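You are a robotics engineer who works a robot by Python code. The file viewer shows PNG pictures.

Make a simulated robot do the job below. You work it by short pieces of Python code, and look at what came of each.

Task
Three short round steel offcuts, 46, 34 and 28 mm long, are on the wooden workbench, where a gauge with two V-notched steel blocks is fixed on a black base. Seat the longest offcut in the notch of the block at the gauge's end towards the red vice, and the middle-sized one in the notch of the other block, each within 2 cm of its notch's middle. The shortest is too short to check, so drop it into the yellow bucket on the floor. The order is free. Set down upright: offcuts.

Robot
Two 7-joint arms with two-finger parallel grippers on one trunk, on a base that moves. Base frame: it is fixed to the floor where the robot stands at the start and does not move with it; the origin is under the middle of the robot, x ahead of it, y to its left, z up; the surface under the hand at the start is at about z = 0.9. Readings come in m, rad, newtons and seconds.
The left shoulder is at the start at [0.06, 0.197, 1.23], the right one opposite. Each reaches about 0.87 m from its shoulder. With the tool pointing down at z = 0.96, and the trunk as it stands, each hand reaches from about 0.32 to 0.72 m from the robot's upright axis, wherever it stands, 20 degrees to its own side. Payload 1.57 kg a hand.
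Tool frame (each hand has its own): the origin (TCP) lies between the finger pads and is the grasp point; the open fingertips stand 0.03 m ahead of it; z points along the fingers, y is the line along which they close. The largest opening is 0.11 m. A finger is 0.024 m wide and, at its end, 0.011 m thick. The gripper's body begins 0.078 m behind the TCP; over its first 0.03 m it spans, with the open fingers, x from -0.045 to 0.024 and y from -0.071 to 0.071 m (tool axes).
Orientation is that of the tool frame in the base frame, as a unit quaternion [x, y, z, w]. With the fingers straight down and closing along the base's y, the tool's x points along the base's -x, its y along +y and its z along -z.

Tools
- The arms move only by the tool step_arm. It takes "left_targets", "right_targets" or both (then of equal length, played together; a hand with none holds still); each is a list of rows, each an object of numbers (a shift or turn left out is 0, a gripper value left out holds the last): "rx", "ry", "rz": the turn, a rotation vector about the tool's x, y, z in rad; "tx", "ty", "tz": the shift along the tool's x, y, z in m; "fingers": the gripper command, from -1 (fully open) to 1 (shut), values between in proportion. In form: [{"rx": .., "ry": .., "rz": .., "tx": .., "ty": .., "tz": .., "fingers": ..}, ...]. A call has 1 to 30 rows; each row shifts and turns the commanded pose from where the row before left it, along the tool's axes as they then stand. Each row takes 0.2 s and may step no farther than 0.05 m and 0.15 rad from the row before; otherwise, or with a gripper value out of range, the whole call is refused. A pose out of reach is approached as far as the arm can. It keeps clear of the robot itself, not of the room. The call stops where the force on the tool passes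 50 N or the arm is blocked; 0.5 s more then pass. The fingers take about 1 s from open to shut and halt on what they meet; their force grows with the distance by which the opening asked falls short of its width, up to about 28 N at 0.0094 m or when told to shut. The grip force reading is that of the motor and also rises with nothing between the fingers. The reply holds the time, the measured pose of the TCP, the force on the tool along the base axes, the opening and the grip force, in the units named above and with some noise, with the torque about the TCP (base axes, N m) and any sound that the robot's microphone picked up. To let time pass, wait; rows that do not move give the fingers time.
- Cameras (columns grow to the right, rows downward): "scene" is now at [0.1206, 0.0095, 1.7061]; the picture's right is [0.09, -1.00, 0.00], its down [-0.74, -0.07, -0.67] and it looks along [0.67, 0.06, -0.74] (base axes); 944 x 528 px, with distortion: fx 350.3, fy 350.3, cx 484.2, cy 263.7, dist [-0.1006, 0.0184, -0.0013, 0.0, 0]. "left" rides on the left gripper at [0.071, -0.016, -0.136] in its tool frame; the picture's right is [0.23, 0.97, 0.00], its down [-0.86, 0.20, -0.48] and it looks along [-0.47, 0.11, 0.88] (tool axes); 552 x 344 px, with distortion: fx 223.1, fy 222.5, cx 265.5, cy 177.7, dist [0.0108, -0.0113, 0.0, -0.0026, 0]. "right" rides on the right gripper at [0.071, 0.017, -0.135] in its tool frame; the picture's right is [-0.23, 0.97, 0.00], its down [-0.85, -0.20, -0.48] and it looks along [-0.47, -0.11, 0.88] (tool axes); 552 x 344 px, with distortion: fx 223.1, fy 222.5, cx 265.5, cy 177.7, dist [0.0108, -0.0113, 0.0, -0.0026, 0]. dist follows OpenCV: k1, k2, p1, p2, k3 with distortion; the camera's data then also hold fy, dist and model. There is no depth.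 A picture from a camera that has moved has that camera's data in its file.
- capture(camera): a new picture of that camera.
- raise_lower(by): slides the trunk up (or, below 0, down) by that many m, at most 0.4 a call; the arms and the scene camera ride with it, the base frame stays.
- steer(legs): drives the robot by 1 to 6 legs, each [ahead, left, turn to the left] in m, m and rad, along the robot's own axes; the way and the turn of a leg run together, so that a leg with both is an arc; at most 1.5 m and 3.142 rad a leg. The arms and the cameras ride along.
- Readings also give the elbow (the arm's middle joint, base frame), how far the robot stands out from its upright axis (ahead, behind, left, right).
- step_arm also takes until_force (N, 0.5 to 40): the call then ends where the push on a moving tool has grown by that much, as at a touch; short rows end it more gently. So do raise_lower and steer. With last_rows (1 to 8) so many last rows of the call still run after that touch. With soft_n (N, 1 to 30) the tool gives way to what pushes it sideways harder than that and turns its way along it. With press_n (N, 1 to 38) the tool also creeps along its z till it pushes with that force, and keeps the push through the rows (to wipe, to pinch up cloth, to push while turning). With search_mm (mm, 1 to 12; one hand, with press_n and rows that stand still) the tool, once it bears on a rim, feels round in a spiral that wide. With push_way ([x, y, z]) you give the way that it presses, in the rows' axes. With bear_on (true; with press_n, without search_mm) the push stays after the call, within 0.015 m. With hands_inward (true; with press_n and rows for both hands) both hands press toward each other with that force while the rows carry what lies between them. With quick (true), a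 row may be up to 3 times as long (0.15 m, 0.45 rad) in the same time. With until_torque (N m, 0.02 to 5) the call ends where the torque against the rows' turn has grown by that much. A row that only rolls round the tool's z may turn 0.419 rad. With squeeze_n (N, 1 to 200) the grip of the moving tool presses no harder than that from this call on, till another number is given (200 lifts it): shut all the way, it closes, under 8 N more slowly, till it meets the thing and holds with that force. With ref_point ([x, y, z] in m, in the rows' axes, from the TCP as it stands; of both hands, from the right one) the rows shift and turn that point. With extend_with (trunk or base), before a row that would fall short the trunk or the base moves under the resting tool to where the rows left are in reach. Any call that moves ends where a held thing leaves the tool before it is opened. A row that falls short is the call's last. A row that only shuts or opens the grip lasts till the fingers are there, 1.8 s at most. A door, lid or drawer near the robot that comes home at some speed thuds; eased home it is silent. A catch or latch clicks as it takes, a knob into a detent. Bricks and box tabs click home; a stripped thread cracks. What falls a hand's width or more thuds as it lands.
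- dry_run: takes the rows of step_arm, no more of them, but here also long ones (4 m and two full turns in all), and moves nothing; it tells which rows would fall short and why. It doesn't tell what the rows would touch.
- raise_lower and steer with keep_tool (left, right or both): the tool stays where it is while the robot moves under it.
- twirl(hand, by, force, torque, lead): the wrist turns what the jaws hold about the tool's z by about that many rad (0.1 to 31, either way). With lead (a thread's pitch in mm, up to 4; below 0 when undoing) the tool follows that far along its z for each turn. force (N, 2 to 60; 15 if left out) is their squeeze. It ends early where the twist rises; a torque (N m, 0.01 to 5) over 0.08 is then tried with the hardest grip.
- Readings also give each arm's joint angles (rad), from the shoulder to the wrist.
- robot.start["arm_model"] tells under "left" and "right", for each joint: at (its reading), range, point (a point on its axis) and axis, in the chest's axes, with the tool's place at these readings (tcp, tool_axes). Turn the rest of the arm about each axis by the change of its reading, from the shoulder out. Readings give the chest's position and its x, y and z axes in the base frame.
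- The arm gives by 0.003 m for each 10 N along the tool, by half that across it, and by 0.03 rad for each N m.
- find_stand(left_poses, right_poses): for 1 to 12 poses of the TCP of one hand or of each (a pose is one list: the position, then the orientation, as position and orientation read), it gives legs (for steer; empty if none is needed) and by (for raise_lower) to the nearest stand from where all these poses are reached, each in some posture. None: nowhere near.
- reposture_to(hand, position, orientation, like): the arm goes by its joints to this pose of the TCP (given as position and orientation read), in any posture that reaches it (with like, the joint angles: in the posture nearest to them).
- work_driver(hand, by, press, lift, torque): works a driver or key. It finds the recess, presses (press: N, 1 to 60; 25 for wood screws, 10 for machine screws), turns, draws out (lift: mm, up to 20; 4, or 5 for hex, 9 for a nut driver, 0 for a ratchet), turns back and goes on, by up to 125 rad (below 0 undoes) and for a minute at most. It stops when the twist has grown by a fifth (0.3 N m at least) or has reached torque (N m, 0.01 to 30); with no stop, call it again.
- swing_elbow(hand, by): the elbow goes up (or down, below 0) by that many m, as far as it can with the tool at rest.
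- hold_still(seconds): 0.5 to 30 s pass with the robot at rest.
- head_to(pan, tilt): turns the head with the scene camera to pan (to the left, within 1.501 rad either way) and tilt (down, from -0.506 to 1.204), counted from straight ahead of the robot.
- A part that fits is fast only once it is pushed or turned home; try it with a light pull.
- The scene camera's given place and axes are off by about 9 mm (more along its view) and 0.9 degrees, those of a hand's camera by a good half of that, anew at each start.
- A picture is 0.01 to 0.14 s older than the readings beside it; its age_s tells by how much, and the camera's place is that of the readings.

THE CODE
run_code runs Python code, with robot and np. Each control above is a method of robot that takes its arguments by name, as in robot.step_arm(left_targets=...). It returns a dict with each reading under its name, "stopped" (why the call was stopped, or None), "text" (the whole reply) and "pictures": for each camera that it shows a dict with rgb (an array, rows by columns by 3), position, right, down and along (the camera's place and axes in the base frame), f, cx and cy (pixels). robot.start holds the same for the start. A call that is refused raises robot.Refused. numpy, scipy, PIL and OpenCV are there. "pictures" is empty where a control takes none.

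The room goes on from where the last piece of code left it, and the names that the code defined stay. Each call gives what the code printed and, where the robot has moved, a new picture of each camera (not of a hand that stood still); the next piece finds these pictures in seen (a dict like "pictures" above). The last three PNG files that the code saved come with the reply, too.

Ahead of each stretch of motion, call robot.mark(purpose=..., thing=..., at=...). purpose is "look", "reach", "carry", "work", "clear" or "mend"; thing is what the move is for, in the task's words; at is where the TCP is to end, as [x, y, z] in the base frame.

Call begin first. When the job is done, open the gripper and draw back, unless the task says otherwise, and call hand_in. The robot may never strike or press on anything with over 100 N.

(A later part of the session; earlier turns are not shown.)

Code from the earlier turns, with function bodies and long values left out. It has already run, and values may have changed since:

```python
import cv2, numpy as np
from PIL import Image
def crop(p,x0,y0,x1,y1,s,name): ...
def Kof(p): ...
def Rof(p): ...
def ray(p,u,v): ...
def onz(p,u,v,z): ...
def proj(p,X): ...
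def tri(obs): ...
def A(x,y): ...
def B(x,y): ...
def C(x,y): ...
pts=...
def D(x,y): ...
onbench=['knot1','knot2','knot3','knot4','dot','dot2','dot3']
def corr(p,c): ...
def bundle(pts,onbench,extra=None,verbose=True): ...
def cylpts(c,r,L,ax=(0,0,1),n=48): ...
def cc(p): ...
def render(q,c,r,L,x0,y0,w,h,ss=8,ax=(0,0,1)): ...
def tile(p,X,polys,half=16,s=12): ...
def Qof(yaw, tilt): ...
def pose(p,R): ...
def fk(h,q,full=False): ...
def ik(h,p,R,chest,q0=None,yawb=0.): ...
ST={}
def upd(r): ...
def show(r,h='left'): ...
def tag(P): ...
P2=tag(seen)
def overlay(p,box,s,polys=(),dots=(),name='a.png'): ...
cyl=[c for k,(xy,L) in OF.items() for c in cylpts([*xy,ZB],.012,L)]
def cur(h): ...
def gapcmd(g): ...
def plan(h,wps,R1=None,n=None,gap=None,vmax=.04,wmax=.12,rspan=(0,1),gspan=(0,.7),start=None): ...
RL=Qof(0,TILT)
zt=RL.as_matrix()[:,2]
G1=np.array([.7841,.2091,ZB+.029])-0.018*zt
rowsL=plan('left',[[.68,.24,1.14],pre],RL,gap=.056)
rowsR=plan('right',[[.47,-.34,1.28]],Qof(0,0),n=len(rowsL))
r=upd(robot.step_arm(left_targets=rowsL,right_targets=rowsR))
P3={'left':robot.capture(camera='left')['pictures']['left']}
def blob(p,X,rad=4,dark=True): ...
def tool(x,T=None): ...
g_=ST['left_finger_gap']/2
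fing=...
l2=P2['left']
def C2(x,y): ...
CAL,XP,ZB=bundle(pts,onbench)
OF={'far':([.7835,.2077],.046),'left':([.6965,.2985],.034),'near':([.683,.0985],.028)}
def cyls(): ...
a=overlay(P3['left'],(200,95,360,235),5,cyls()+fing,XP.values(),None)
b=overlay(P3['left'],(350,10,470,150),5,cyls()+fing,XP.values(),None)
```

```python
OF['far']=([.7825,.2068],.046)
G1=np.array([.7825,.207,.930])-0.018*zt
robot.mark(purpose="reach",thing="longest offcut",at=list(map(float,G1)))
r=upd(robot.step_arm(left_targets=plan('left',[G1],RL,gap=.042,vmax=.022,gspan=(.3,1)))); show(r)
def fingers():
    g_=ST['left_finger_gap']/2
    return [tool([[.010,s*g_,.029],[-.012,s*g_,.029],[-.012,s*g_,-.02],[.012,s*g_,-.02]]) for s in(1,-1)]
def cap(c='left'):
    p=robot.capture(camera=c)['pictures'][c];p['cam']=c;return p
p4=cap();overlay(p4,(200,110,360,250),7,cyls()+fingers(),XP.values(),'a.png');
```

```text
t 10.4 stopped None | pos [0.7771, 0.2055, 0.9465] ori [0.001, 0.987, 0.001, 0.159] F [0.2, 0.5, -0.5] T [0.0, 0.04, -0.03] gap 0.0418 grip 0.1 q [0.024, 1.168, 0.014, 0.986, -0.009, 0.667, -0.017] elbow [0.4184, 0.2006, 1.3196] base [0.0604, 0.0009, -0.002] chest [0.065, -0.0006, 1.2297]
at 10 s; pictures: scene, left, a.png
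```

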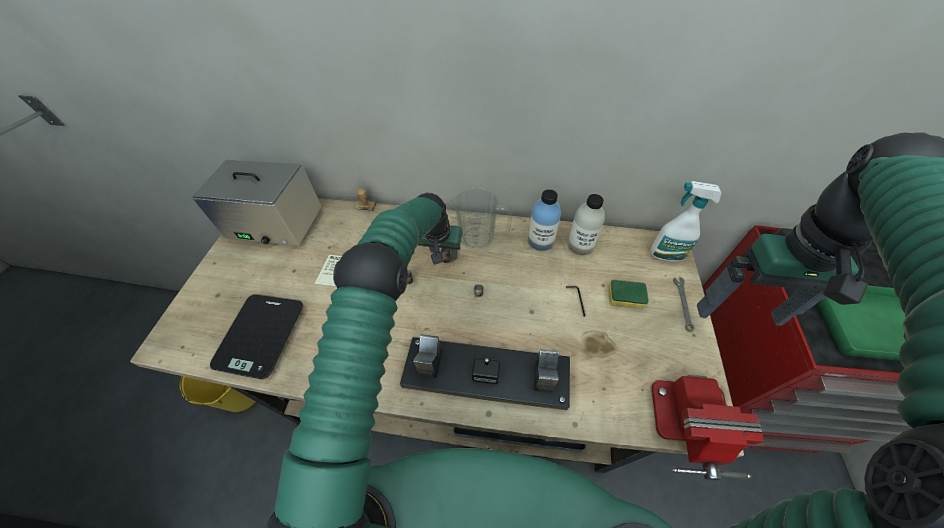

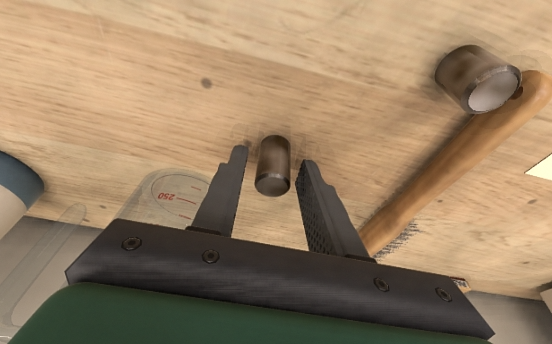

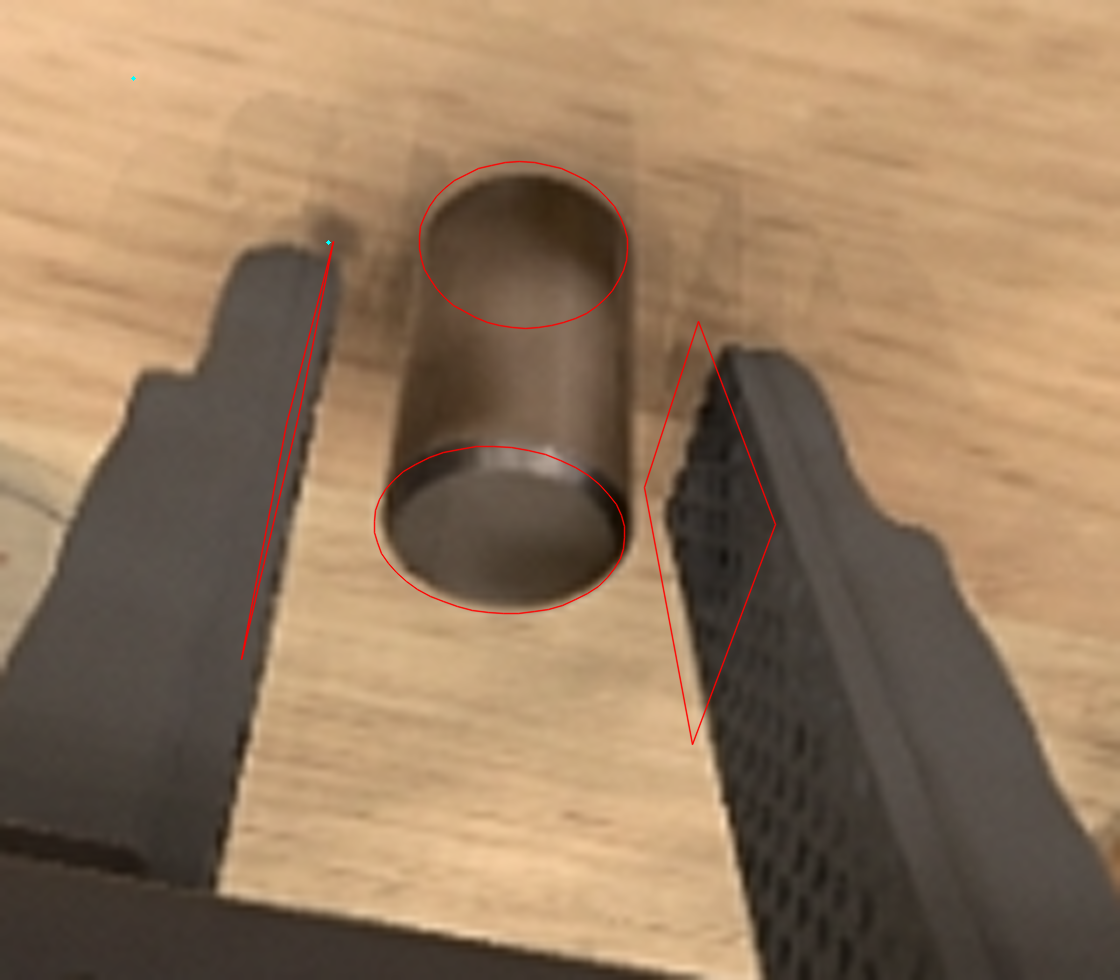

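```python
r=upd(robot.step_arm(left_targets=[{'fingers':gapcmd(.026)},{'fingers':1.0}])); show(r)
p5=cap();T5=cur('left');overlay(p5,(200,110,360,250),7,cyls()+fingers(),XP.values(),'a.png');
print(p5['position'],T5[1].inv().apply(p5['position']-T5[0]))
```

```text
t 11.4 stopped None | pos [0.7774, 0.2056, 0.947] ori [0.001, 0.987, 0.0, 0.158] F [-0.9, 0.8, -1.1] T [0.03, 0.02, -0.01] gap 0.024 grip 27.8 q [0.023, 1.168, 0.012, 0.979, -0.009, 0.674, -0.016] elbow [0.4184, 0.2006, 1.3196] base [0.0604, 0.0009, -0.002] chest [0.0652, -0.0005, 1.2297]
[0.6695 0.1911 1.0532] [ 0.0693 -0.0147 -0.1346]
at 11 s; pictures: scene, left, a.png
```

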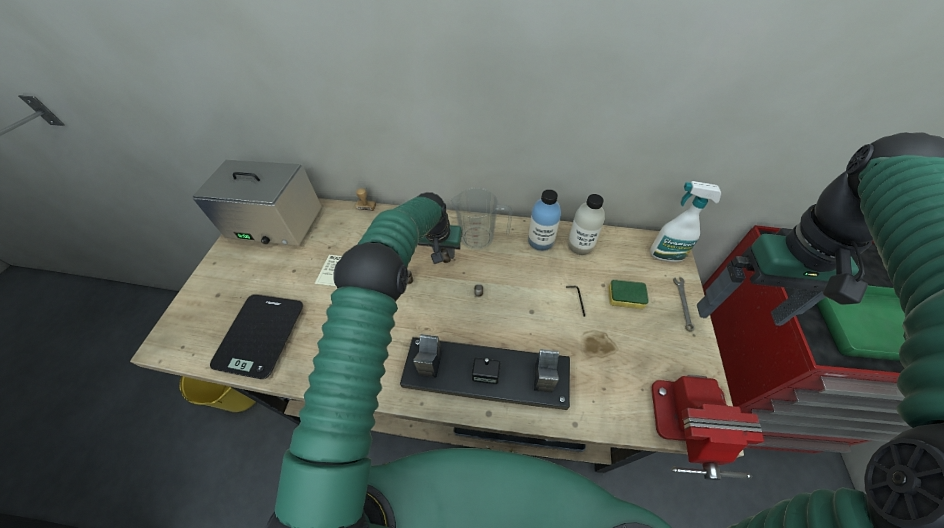

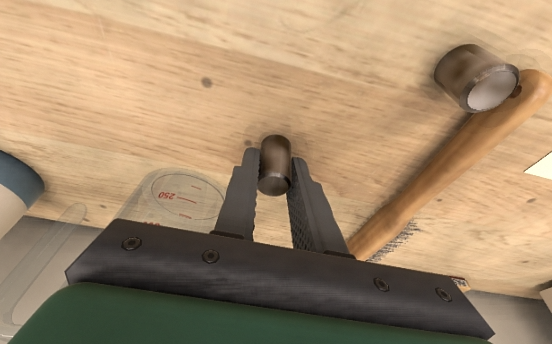

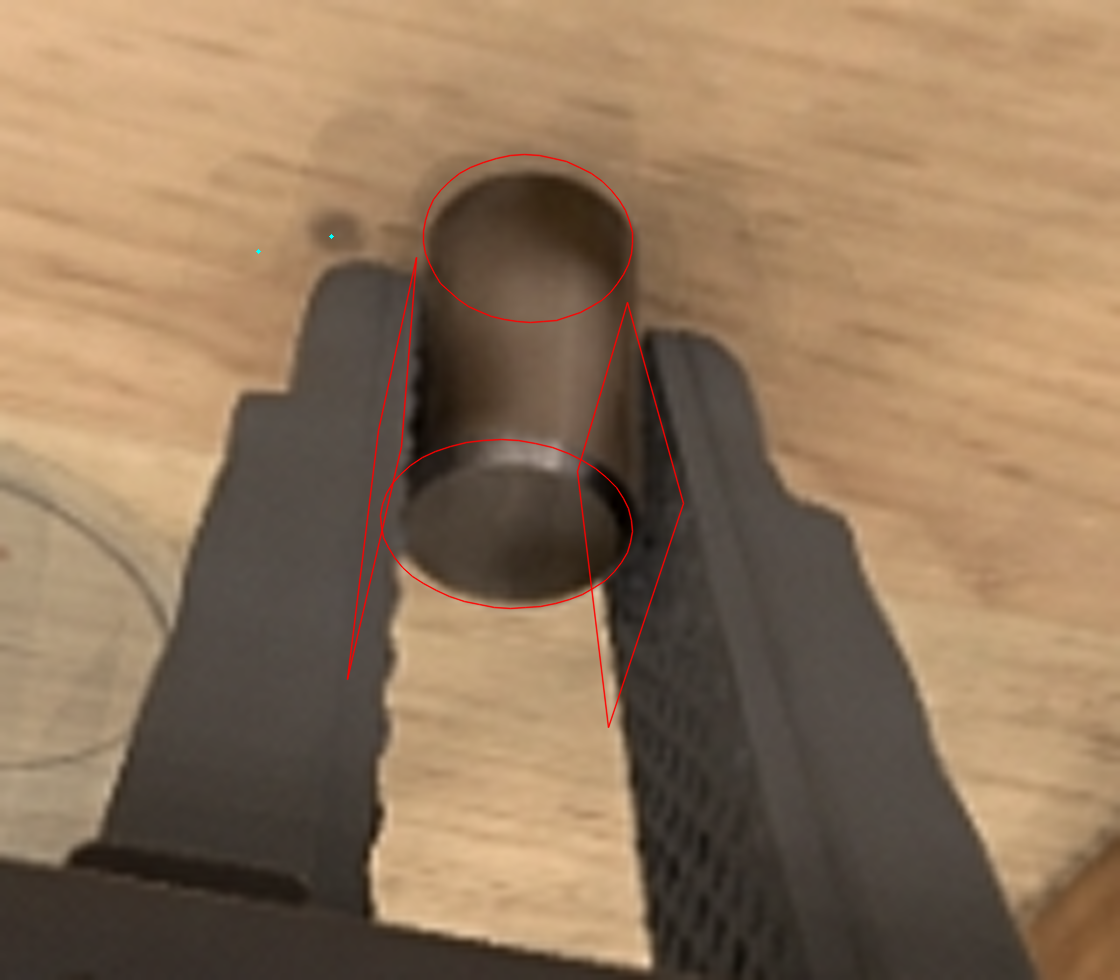

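```python
q5=cc(p5)
HB=Rof(q5).T@(np.array([.7835,.2072,.902])-q5['position']); HA=Rof(q5).T@np.array([0,0,1.])
def held(p):
    q=cc(p);return q['position']+Rof(q)@HB,Rof(q)@HA
seat1=np.array([.4562,-.083,1.0425])
rows=plan('left',[[.768,.198,1.02],[.62,.055,1.105],[.48,-.068,1.10],seat1+[0,0,.028]],RL,vmax=.036)
d=robot.dry_run(left_targets=rows)['text'];print(len(rows),d)
if 'every row is in reach' in d:
    robot.mark(purpose="carry",thing="longest offcut",at=list(map(float,seat1)))
    r=upd(robot.step_arm(left_targets=rows+[{},{}])); show(r)
    p6=cap();b,ax=held(p6);print(b,ax)
    overlay(p6,(180,70,380,250),6,cylpts(b,.0125,.046,ax),XP.values(),'a.png');
```

```text
23 every row is in reach
t 17.1 stopped None | pos [0.4557, -0.0821, 1.0671] ori [0.001, 0.987, 0.001, 0.159] F [0.2, 0.1, -1.8] T [0.0, 0.02, 0.0] gap 0.024 grip 27.8 q [-0.452, 0.401, 0.436, 2.04, -0.721, 0.639, 1.407] elbow [0.2487, 0.1192, 1.5041] base [0.0604, 0.0009, -0.002] chest [0.0631, -0.0023, 1.2295]
[ 0.4602 -0.0824  1.0229] [-0.0032  0.0009  1.0001]
at 17 s; pictures: scene, left, a.png
```

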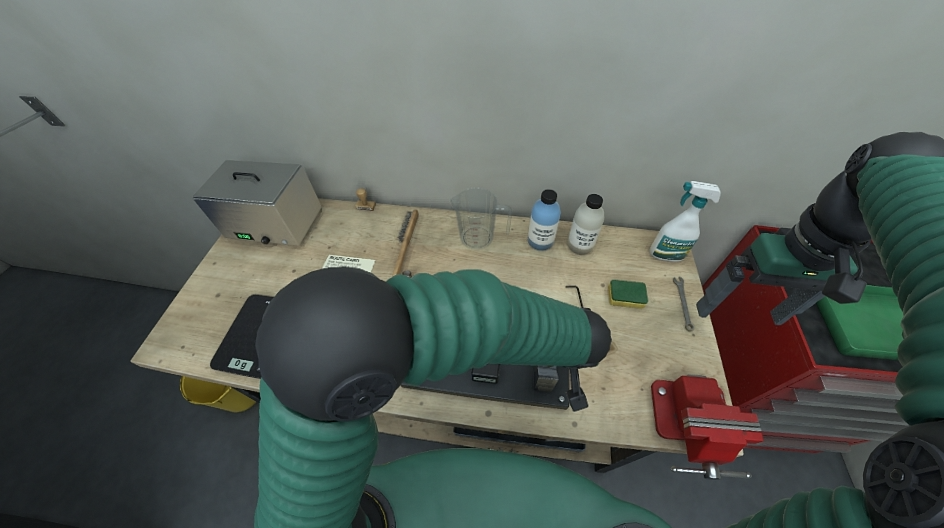

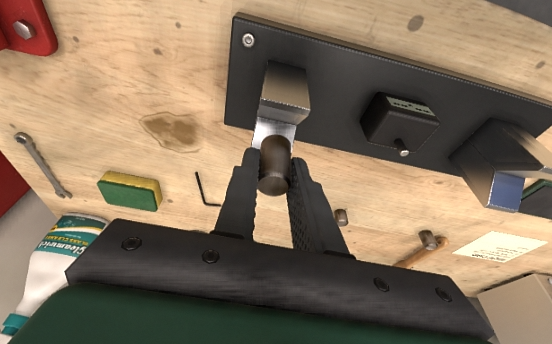

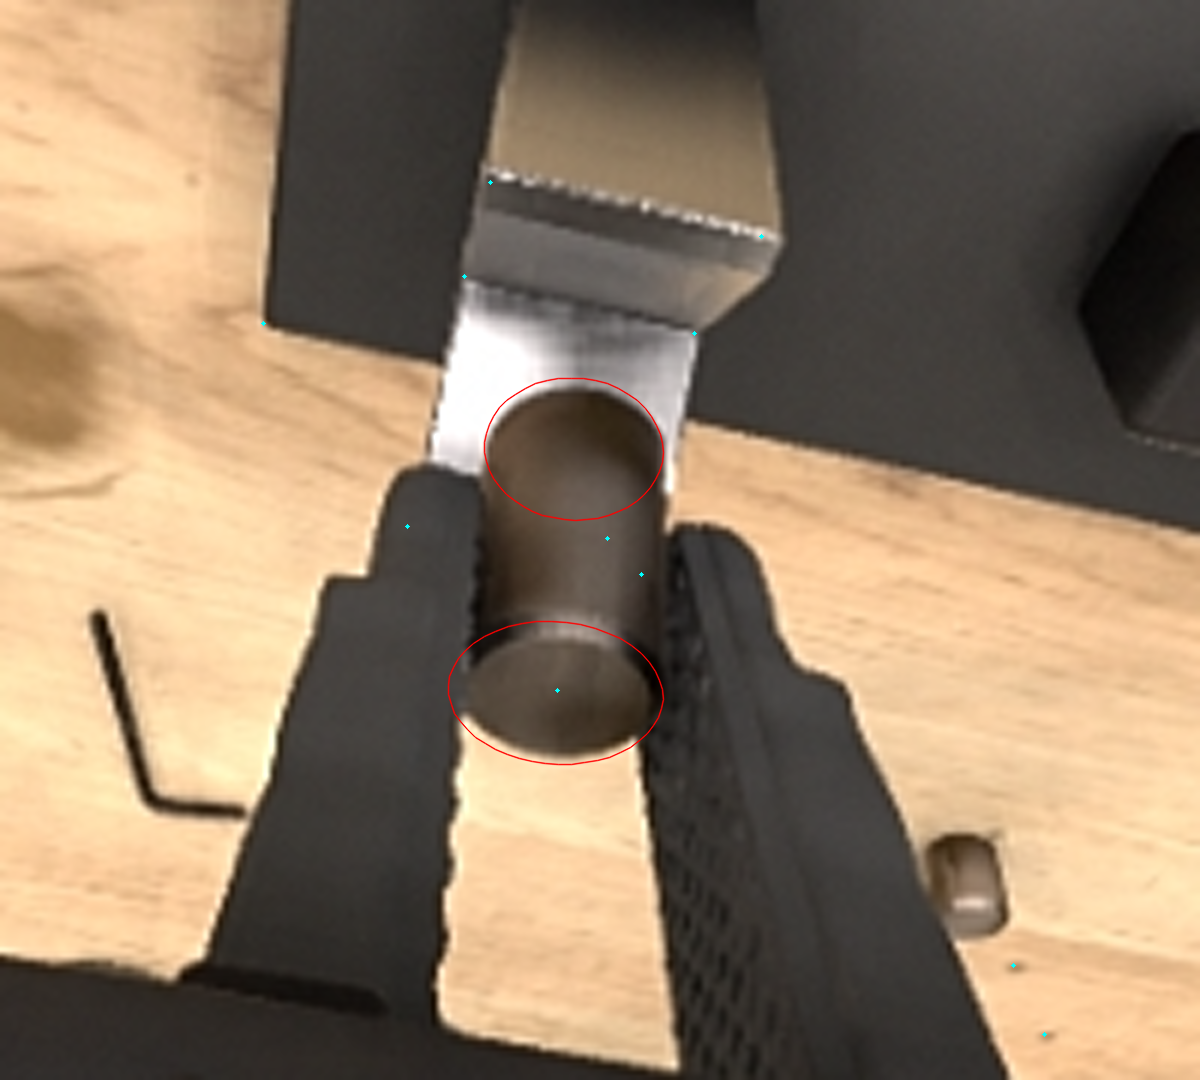

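```python
crop(p6,430,100,552,240,8,'a.png')
crop(p6,225,20,325,160,8,'b.png')
crop(P3['right'],350,0,552,110,6,'c.png')
```

```text
at 17 s; pictures: a.png, b.png, c.png
```

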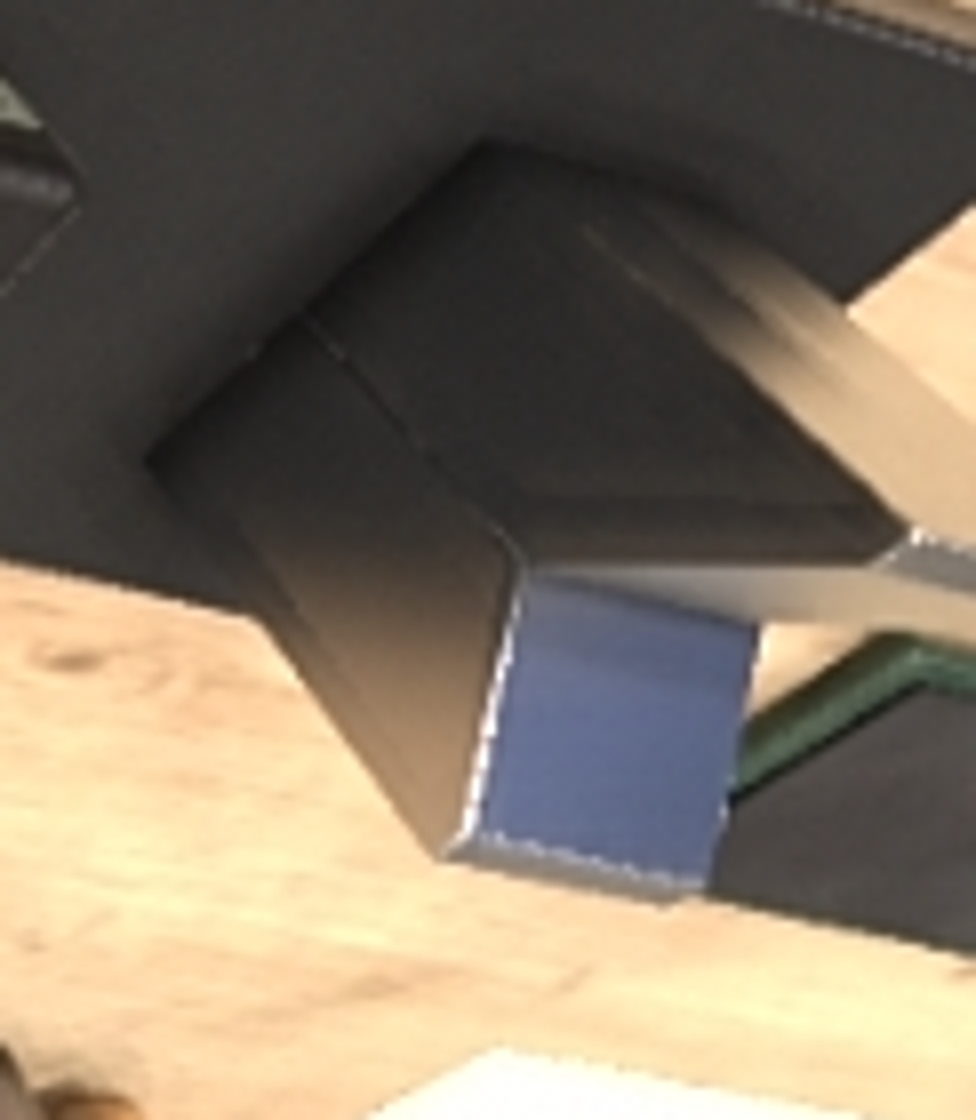

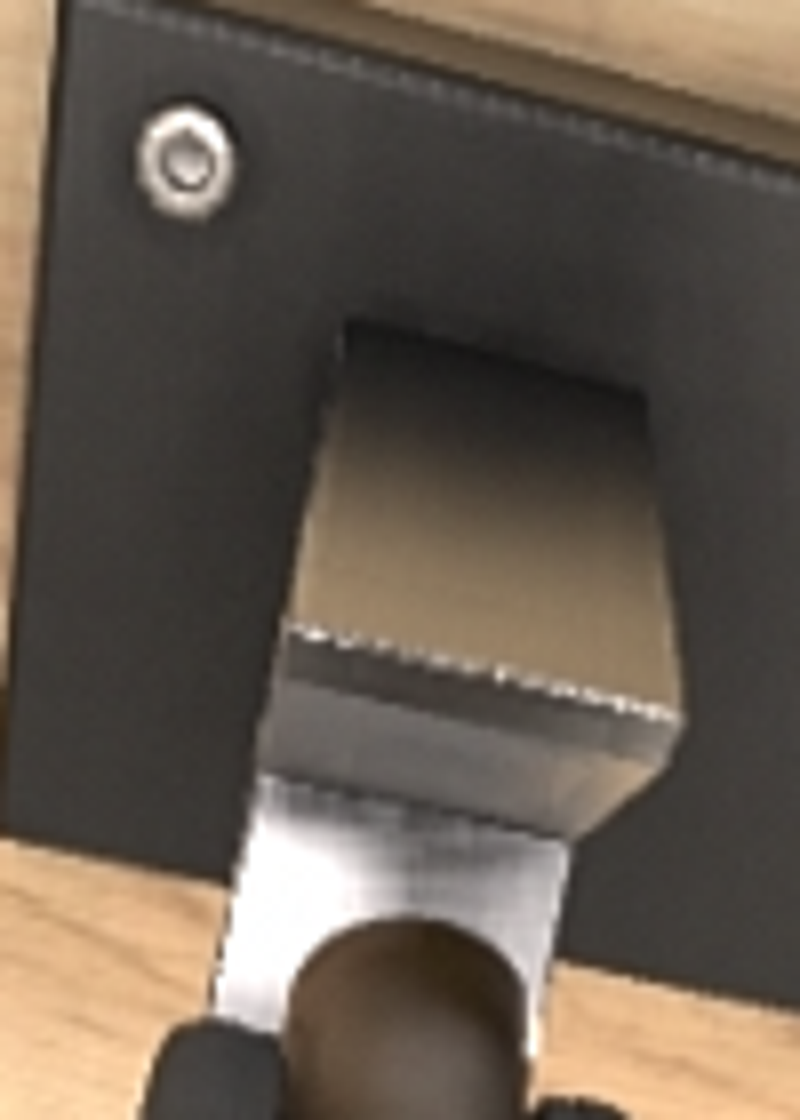

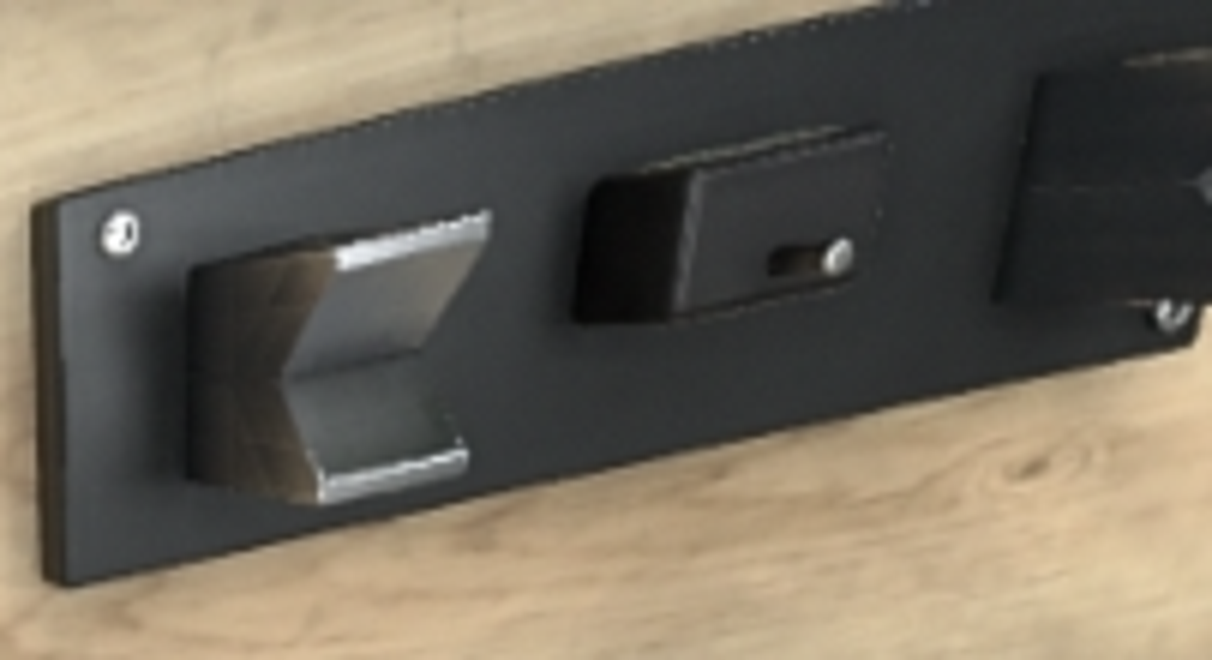

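```python
def mk(p,x0,y0,s): return lambda x,y:(p,x0+(x+.5)/s-.5,y0+(y+.5)/s-.5)
E=mk(p6,430,100,8);F=mk(p6,225,20,8);G=mk(P3['right'],350,0,6)
pts['Lb near-right'].append(E(915,531));pts['Lb V right'].append(E(523,567));pts['Lb far-right'].append(E(444,860));pts['Lb V left'].append(E(760,624))
pts['Rb near-right']+=[F(286,620),G(336,246)];pts['Rb near-left']+=[F(686,714),G(491,211)]
pts['Rb V right']+=[F(256,772),G(282,383)];pts['Rb V left']+=[F(571,843),G(420,347)]
pts['Rb far-right'].append(G(319,504));pts['Rb far-left'].append(G(467,469))
pts['screwR']+=[F(186,160),G(120,232)];pts['probe'].append(G(837,257))
pts['Rb in-near-right']=[F(275,674),G(333,270)];pts['Rb in-near-left']=[F(672,762),G(488,237)]
for k,rad in (('knot3',9),('knot4',7),('knot2',11),('dot2',3),('dot3',3)):
    b=blob(p6,XP[k],rad)
    if b: print(k,np.round(np.array(b[0][1:])-proj(cc(p6),XP[k])[0],1));pts[k].append(b[0])
b=blob(p4,XP['dot2'],7);print(np.round(np.array(b[0][1:])-proj(cc(p4),XP['dot2'])[0],1));pts['dot2'].append(b[0])
def extra(c,X,zb):
    o=[];tops=[X[f'{b} {a}-{s}'] for b in('Lb','Rb') for a in('near','far') for s in('left','right')]+[X['Rb in-near-right'],X['Rb in-near-left']]
    zt_=np.mean([t[2] for t in tops]);o+=[(t[2]-zt_)/.0002 for t in tops]
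    V=[X[f'{b} V {s}'] for b in('Lb','Rb') for s in('left','right')];zv=np.mean([t[2] for t in V]);o+=[(t[2]-zv)/.0002 for t in V]
    for b in('Lb','Rb'):
        for s in('left','right'): o+=list(((X[f'{b} near-{s}']+X[f'{b} far-{s}'])/2-X[f'{b} V {s}'])[:2]/.0002)
    return o
CAL,XP,ZB=bundle(pts,onbench,extra)
q5=cc(p5)
overlay(p5,(200,110,360,250),7,cylpts([.7835,.2072,ZB],.0125,.046),[], 'a.png');
```

```text
knot3 [ 1.3 -0.9]
knot2 [ 1.1 -0.6]
dot2 [0.6 0.3]
dot3 [0.6 0.2]
[ 1.  -1.6]
zb 0.9011429017019223 0.001739636742883915 cost 82.49010181725622
{'scene': array([-0.0033, -0.0047, -0.0046, -0.0001,  0.0104,  0.0108]), 'left': array([-0.004 , -0.0024,  0.0022,  0.0044, -0.0114,  0.0006]), 'right': array([-0.0002,  0.0051,  0.0058,  0.0082,  0.0131, -0.0065])}
knot1 [ 0.6426 -0.0478  0.9012] [0.001  0.0009 0.0018] [0.4, 0.2, 0.7, 0.1, 0.4, 0.3, 0.1]
knot2 [0.3716 0.0316 0.9011] [0.0007 0.0007 0.0018] [0.3, 0.4, 0.1, 0.4, 0.2]
knot3 [0.3723 0.1833 0.9011] [0.0007 0.0007 0.0018] [0.3, 0.5, 0.3, 0.1, 0.5, 0.1]
knot4 [ 0.3723 -0.1594  0.9011] [0.0008 0.0009 0.0018] [0.3, 0.1, 0.6, 0.4]
dot [ 0.5789 -0.0488  0.9012] [0.0009 0.0009 0.0018] [0.5, 0.3, 0.6, 0.5, 1.0, 0.4, 0.2, 0.3]
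screwR [ 0.4159 -0.1244  0.9289] [0.0008 0.0008 0.0022] [0.3, 0.6, 0.2, 0.2]
screwL [0.5042 0.2197 0.9337] [0.001  0.0009 0.0026] [0.5, 0.5, 0.4, 0.4]
probe [0.461  0.048  0.9891] [0.0008 0.0008 0.0018] [0.1, 0.3, 0.1, 0.1, 0.3]
Lb near-left [0.4299 0.1979 1.0088] [0.0008 0.0008 0.0017] [0.5, 0.5, 0.2, 0.1]
Lb near-right [0.4297 0.1589 1.0088] [0.0007 0.0008 0.0017] [0.9, 0.9, 0.5, 0.3, 0.6]
Lb far-left [0.4916 0.1979 1.0089] [0.0008 0.0009 0.0017] [0.6, 0.5, 0.5, 0.3, 1.2]
Lb far-right [0.4917 0.159  1.009 ] [0.0008 0.0008 0.0017] [0.2, 0.6, 1.0, 0.3, 2.1, 1.4]
Lb V left [0.461  0.1979 0.9834] [0.0007 0.0008 0.0017] [0.1, 1.6, 0.7, 0.4, 0.5]
Lb V right [0.4609 0.1589 0.9834] [0.0007 0.0008 0.0017] [0.5, 0.1, 1.3, 0.5, 0.4]
Rb near-left [ 0.4295 -0.0628  1.0088] [0.0007 0.0009 0.0017] [0.4, 1.0, 1.2, 0.3]
Rb near-right [ 0.4295 -0.1018  1.0088] [0.0007 0.0008 0.0017] [0.5, 0.3, 0.4, 0.5]
Rb far-left [ 0.4926 -0.0626  1.0088] [0.0008 0.0009 0.0017] [0.7, 0.4, 0.4, 0.2]
Rb far-right [ 0.4931 -0.1021  1.0088] [0.0008 0.0009 0.0017] [0.4, 0.3, 0.4]
Rb V left [ 0.4612 -0.0627  0.9833] [0.0007 0.0008 0.0017] [0.5, 0.2, 0.9, 0.5, 0.3]
Rb V right [ 0.4613 -0.1019  0.9834] [0.0007 0.0008 0.0017] [0.3, 0.8, 0.3, 0.9]
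base near-left [0.4017 0.2365 0.925 ] [0.0009 0.0009 0.0022] [0.3, 0.4, 0.5, 0.5]
base near-right [ 0.402  -0.1399  0.928 ] [0.0012 0.0016 0.0048] [0.3, 0.2]
base far-right [ 0.5189 -0.141   0.9243] [0.0011 0.0014 0.0024] [0.3, 0.2, 0.1]
base far-left [0.5184 0.2369 0.9252] [0.0013 0.001  0.0032] [0.1, 0.1, 0.2]
dot2 [0.7439 0.1498 0.9011] [0.0009 0.0009 0.0017] [0.2, 0.7, 0.2, 0.4, 1.1, 0.3, 0.2]
dot3 [0.7875 0.1846 0.9011] [0.0011 0.001  0.0018] [0.3, 0.5, 0.4, 0.7, 1.1, 0.4]
pad far-right [0.5774 0.3524 0.9092] [0.0024 0.0016 0.005 ] [0.1, 0.5, 0.5]
Rb in-near-right [ 0.435  -0.1021  1.0088] [0.0008 0.0009 0.0017] [0.2, 0.5]
Rb in-near-left [ 0.4347 -0.0618  1.0088] [0.0008 0.0009 0.0017] [0.6, 1.3]
at 17 s; pictures: a.png
```

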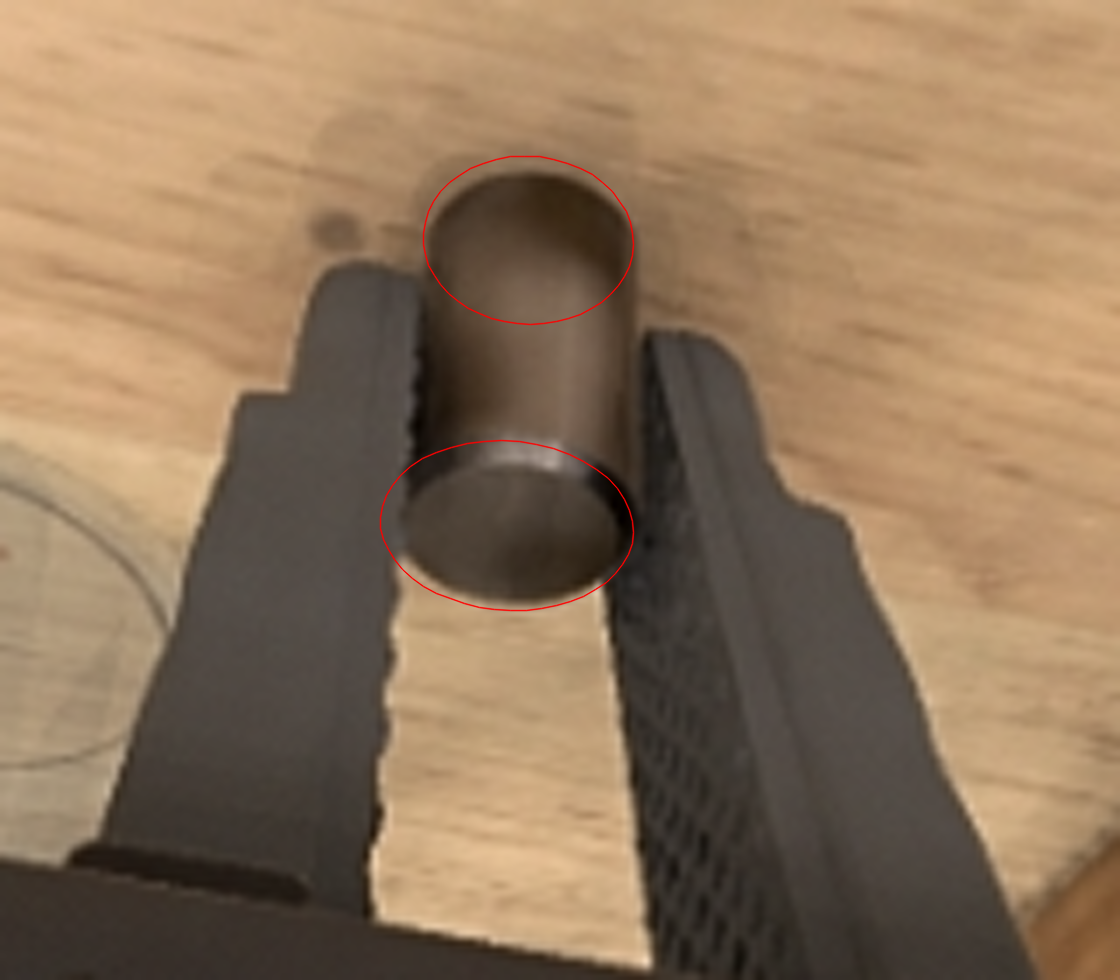

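```python
HB=Rof(q5).T@(np.array([.7842,.2077,ZB])-q5['position']); HA=Rof(q5).T@np.array([0,0,1.])
b,ax=held(p6);print(b,ax)
N1=np.array([.4612,-.0823,.9834]);N2=np.array([.4610,.1784,.9834])
def wrow(d,h='left',rv=None,**k):
    R=cur(h)[1];t=R.inv().apply(d);row=dict(tx=float(t[0]),ty=float(t[1]),tz=float(t[2]),**k)
    if rv is not None: row.update(zip(('rx','ry','rz'),map(float,R.inv().apply(rv))))
    return row
dx=N1-b;print(dx)
rows=[wrow([dx[0],dx[1],-.006]),wrow([0,0,-.006]),wrow([0,0,-.005]),wrow([0,0,-.004])]+[wrow([0,0,-.002])]*3+[wrow([0,0,-.001])]*7
robot.mark(purpose="carry",thing="longest offcut",at=list(map(float,cur('left')[0]+dx+[0,0,.0125])))
r=upd(robot.step_arm(left_targets=rows,until_force=3.0)); show(r)
p7=cap();b,ax=held(p7);print(b,ax,b-N1)
overlay(p7,(200,90,360,230),7,cylpts(b,.0125,.046,ax),XP.values(),'a.png');
```

```text
[ 0.4609 -0.0819  1.0221] [-0.0032  0.0009  1.0001]
[ 0.0003 -0.0004 -0.0387]
t 19.9 stopped stopped in row 11 (left hand): the force on the tool changed by as much as was asked; the commanded pose now lies on the row's line, as far along as the tool got | pos [0.4572, -0.0833, 1.0406] ori [0.001, 0.987, 0.001, 0.159] F [1.1, 0.5, -1.2] T [-0.01, 0.0, -0.01] gap 0.024 grip 28.1 q [-0.428, 0.476, 0.471, 2.051, -0.855, 0.607, 1.532] elbow [0.2683, 0.1118, 1.4909] base [0.0604, 0.0009, -0.002] chest [0.0629, -0.0023, 1.2293]
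[ 0.4632 -0.0834  0.9948] [-0.0009  0.0004  1.0001] [ 0.002  -0.0011  0.0114]
at 20 s; pictures: scene, left, a.png
```

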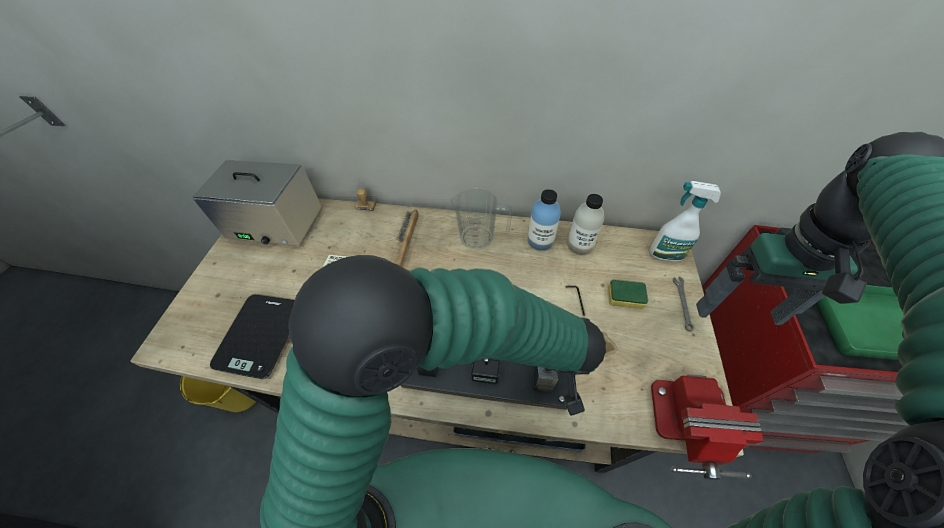

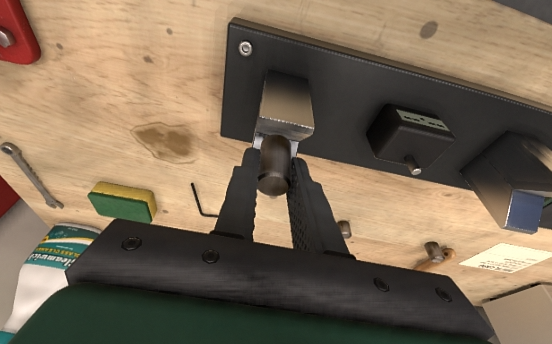

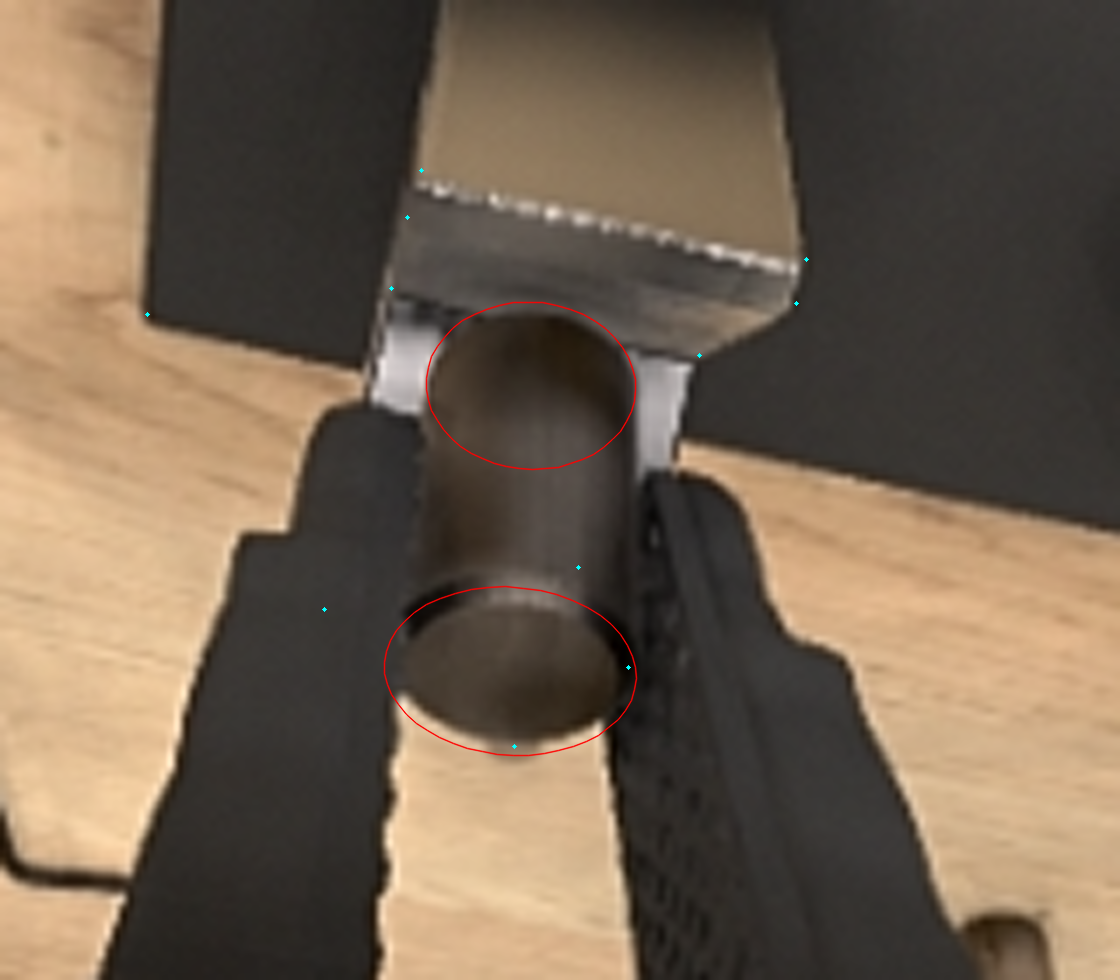

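```python
r=upd(robot.step_arm(left_targets=[wrow([0,0,-.0015]),{},{},{},{}])); show(r)
p8=cap();b,ax=held(p8);print(b,ax,b-N1)
overlay(p8,(200,90,360,230),7,cylpts(b,.0125,.046,ax),XP.values(),'a.png');print(r['text'])
```

```text
t 20.9 stopped None | pos [0.4572, -0.0829, 1.0406] ori [0.0, 0.987, 0.001, 0.159] F [1.2, -1.9, 1.0] T [-0.07, -0.06, -0.02] gap 0.024 grip 27.6 q [-0.426, 0.475, 0.469, 2.054, -0.859, 0.602, 1.534] elbow [0.2669, 0.1125, 1.4908] base [0.0604, 0.0009, -0.002] chest [0.0628, -0.0026, 1.2293]
[ 0.4632 -0.0832  0.9948] [-0.0023  0.0023  1.    ] [ 0.002  -0.0009  0.0114]
clock: 20.9
left_position: [0.4572, -0.0829, 1.0406]
left_orientation: [0.0, 0.987, 0.001, 0.159]
left_contact_force: [1.2, -1.9, 1.0]
left_mean force: [1.03, -0.78, 1.5]
left_wrist_torque: [-0.07, -0.06, -0.02]
left_finger_gap: 0.024
left_grip_force: 27.6
left_joint angles: [-0.426, 0.475, 0.469, 2.054, -0.859, 0.602, 1.534]
left_elbow: [0.2669, 0.1125, 1.4908]
right_position: [0.4706, -0.3417, 1.2788]
right_orientation: [-0.001, 1.0, 0.003, -0.001]
right_contact_force: [0.1, 0.2, 0.0]
right_mean force: [0.3, -0.36, 0.24]
right_wrist_torque: [0.03, -0.03, 0.02]
right_finger_gap: 0.1098
right_grip_force: 0.1
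right_joint angles: [0.08, 0.101, -0.339, 1.625, 0.037, 1.424, -0.426]
right_elbow: [0.1827, -0.2139, 1.5365]
left joints allow a turn about the tool's z of: [4.712, 0.0]
trunk travel left (down, up): [-0.725, 0.265]
robot x, y, heading: [0.0604, 0.0009, -0.002]
stands out: [0.459, 0.312, 0.284, 0.413]
chest position: [0.0628, -0.0026, 1.2293]
chest axes: [[1.0, -0.0001, -0.0017], [0.0001, 1.0, 0.0016], [0.0017, -0.0016, 1.0]]
head pan, tilt: [0.148, 0.918]
at 21 s; pictures: scene, a.png
```

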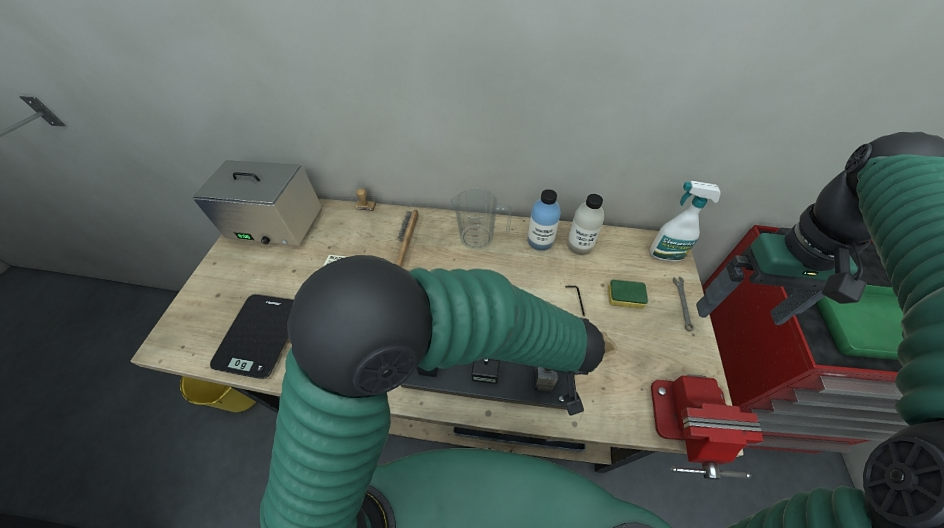

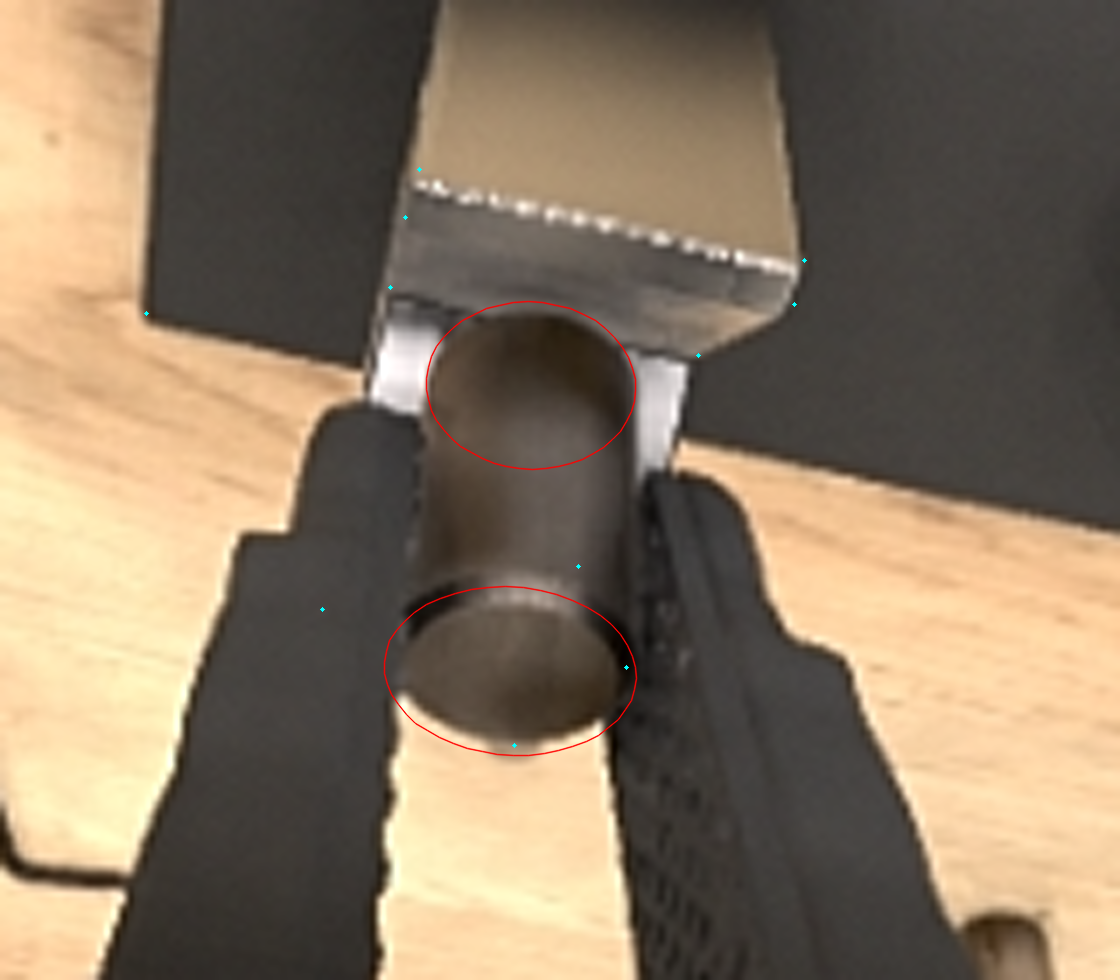

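```python
robot.mark(purpose="clear",thing="longest offcut",at=list(map(float,cur('left')[0])))
r=upd(robot.step_arm(left_targets=[{'fingers':gapcmd(.021),'tz':-.0003},{'fingers':gapcmd(.027)},{'fingers':gapcmd(.033)},{},{}])); show(r)
p9=cap();b0=np.array([N1[0],-.0828,.9948])
overlay(p9,(200,90,360,230),7,cylpts(b,.0125,.046,ax),XP.values(),'a.png');print(r['left_mean force'])
```

```text
t 22.3 stopped None | pos [0.455, -0.0829, 1.0424] ori [0.001, 0.987, 0.001, 0.16] F [-0.2, -0.1, 0.2] T [0.01, -0.02, 0.0] gap 0.0334 grip 0.1 q [-0.429, 0.475, 0.468, 2.056, -0.86, 0.604, 1.539] elbow [0.2669, 0.1125, 1.4908] base [0.0604, 0.0009, -0.002] chest [0.0628, -0.0023, 1.2293]
[0.15, 0.27, 0.17]
at 22 s; pictures: scene, left, a.png
```

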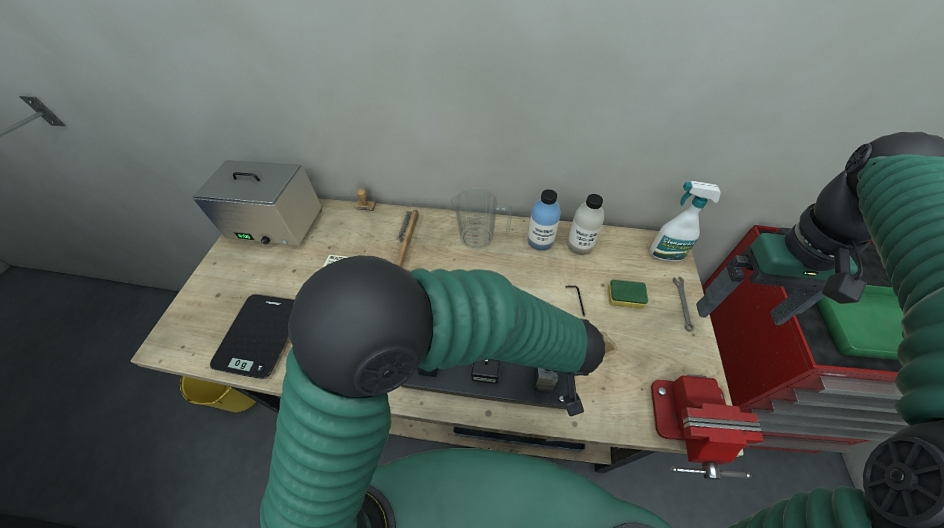

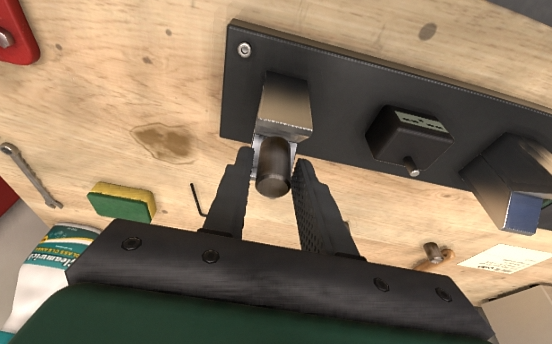

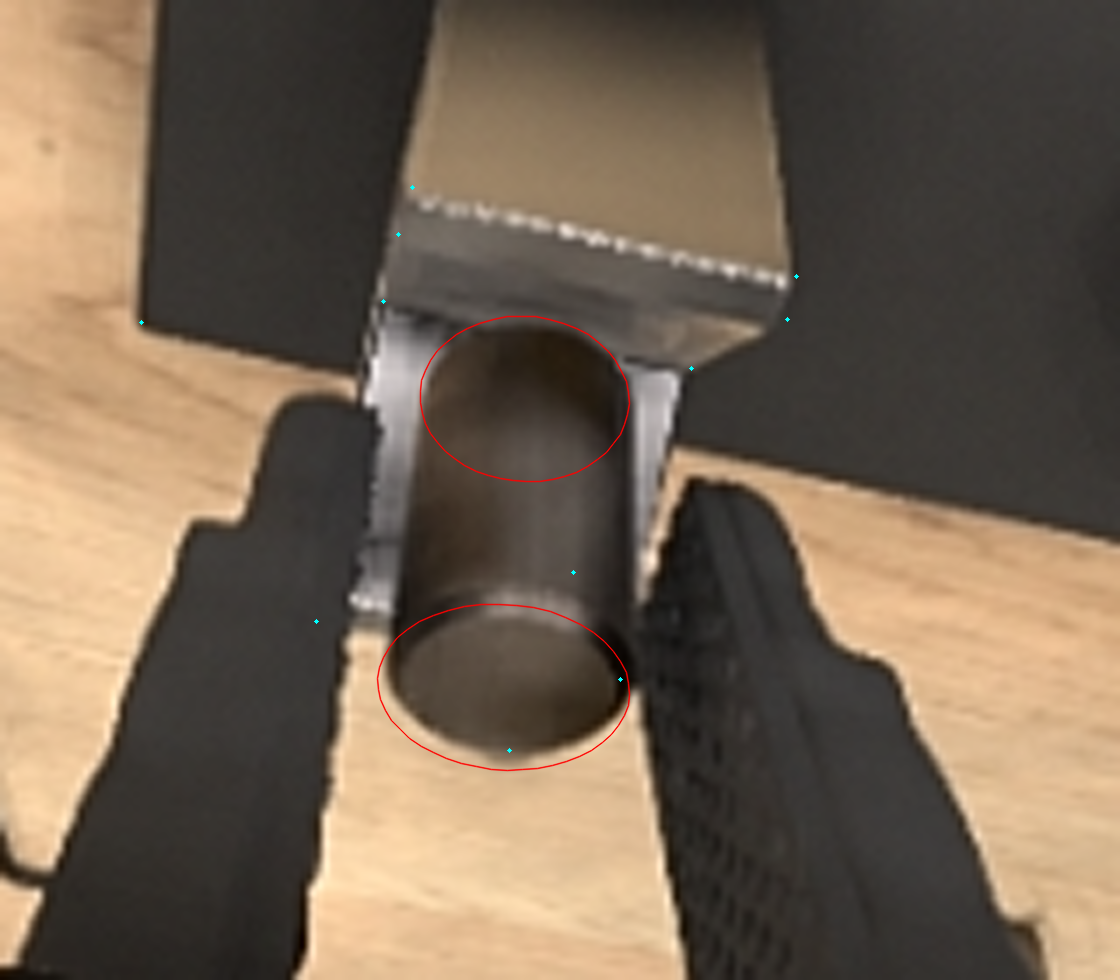

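```python
r=upd(robot.hold_still(seconds=4)); show(r)
p10=cap()
a=overlay(p9,(225,110,325,210),7,cylpts(b,.0125,.046,ax),[],None);c=overlay(p10,(225,110,325,210),7,cylpts(b,.0125,.046,ax),[],None)
Image.fromarray(np.hstack([a,c])).save('a.png')
def shift(pa,pb,box):
    x0,y0,x1,y1=box;ga=cv2.cvtColor(pa['rgb'],cv2.COLOR_RGB2GRAY).astype(np.float32);gb=cv2.cvtColor(pb['rgb'],cv2.COLOR_RGB2GRAY).astype(np.float32)
    W=np.array([[1,0,x0],[0,1,y0]],np.float32)
    c,W=cv2.findTransformECC(ga[y0:y1,x0:x1].copy(),gb,W,cv2.MOTION_TRANSLATION,(3,100,1e-5),None,1);return round(c,3),W[:,2]-[x0,y0]
print('top',shift(p9,p10,(252,176,288,204)),'block',shift(p9,p10,(250,105,320,138)))
```

```text
t 26.3 stopped None | pos [0.455, -0.0829, 1.0424] ori [0.001, 0.987, 0.001, 0.16] F [0.0, 0.5, 0.1] T [0.02, -0.03, -0.01] gap 0.0334 grip 0.0 q [-0.429, 0.475, 0.468, 2.056, -0.86, 0.604, 1.539] elbow [0.2669, 0.1125, 1.4908] base [0.0604, 0.0009, -0.002] chest [0.0628, -0.0023, 1.2293]
top (1.0, array([0.0532, 0.0283])) block (0.998, array([0.0217, 0.0017]))
at 26 s; pictures: scene, a.png
```

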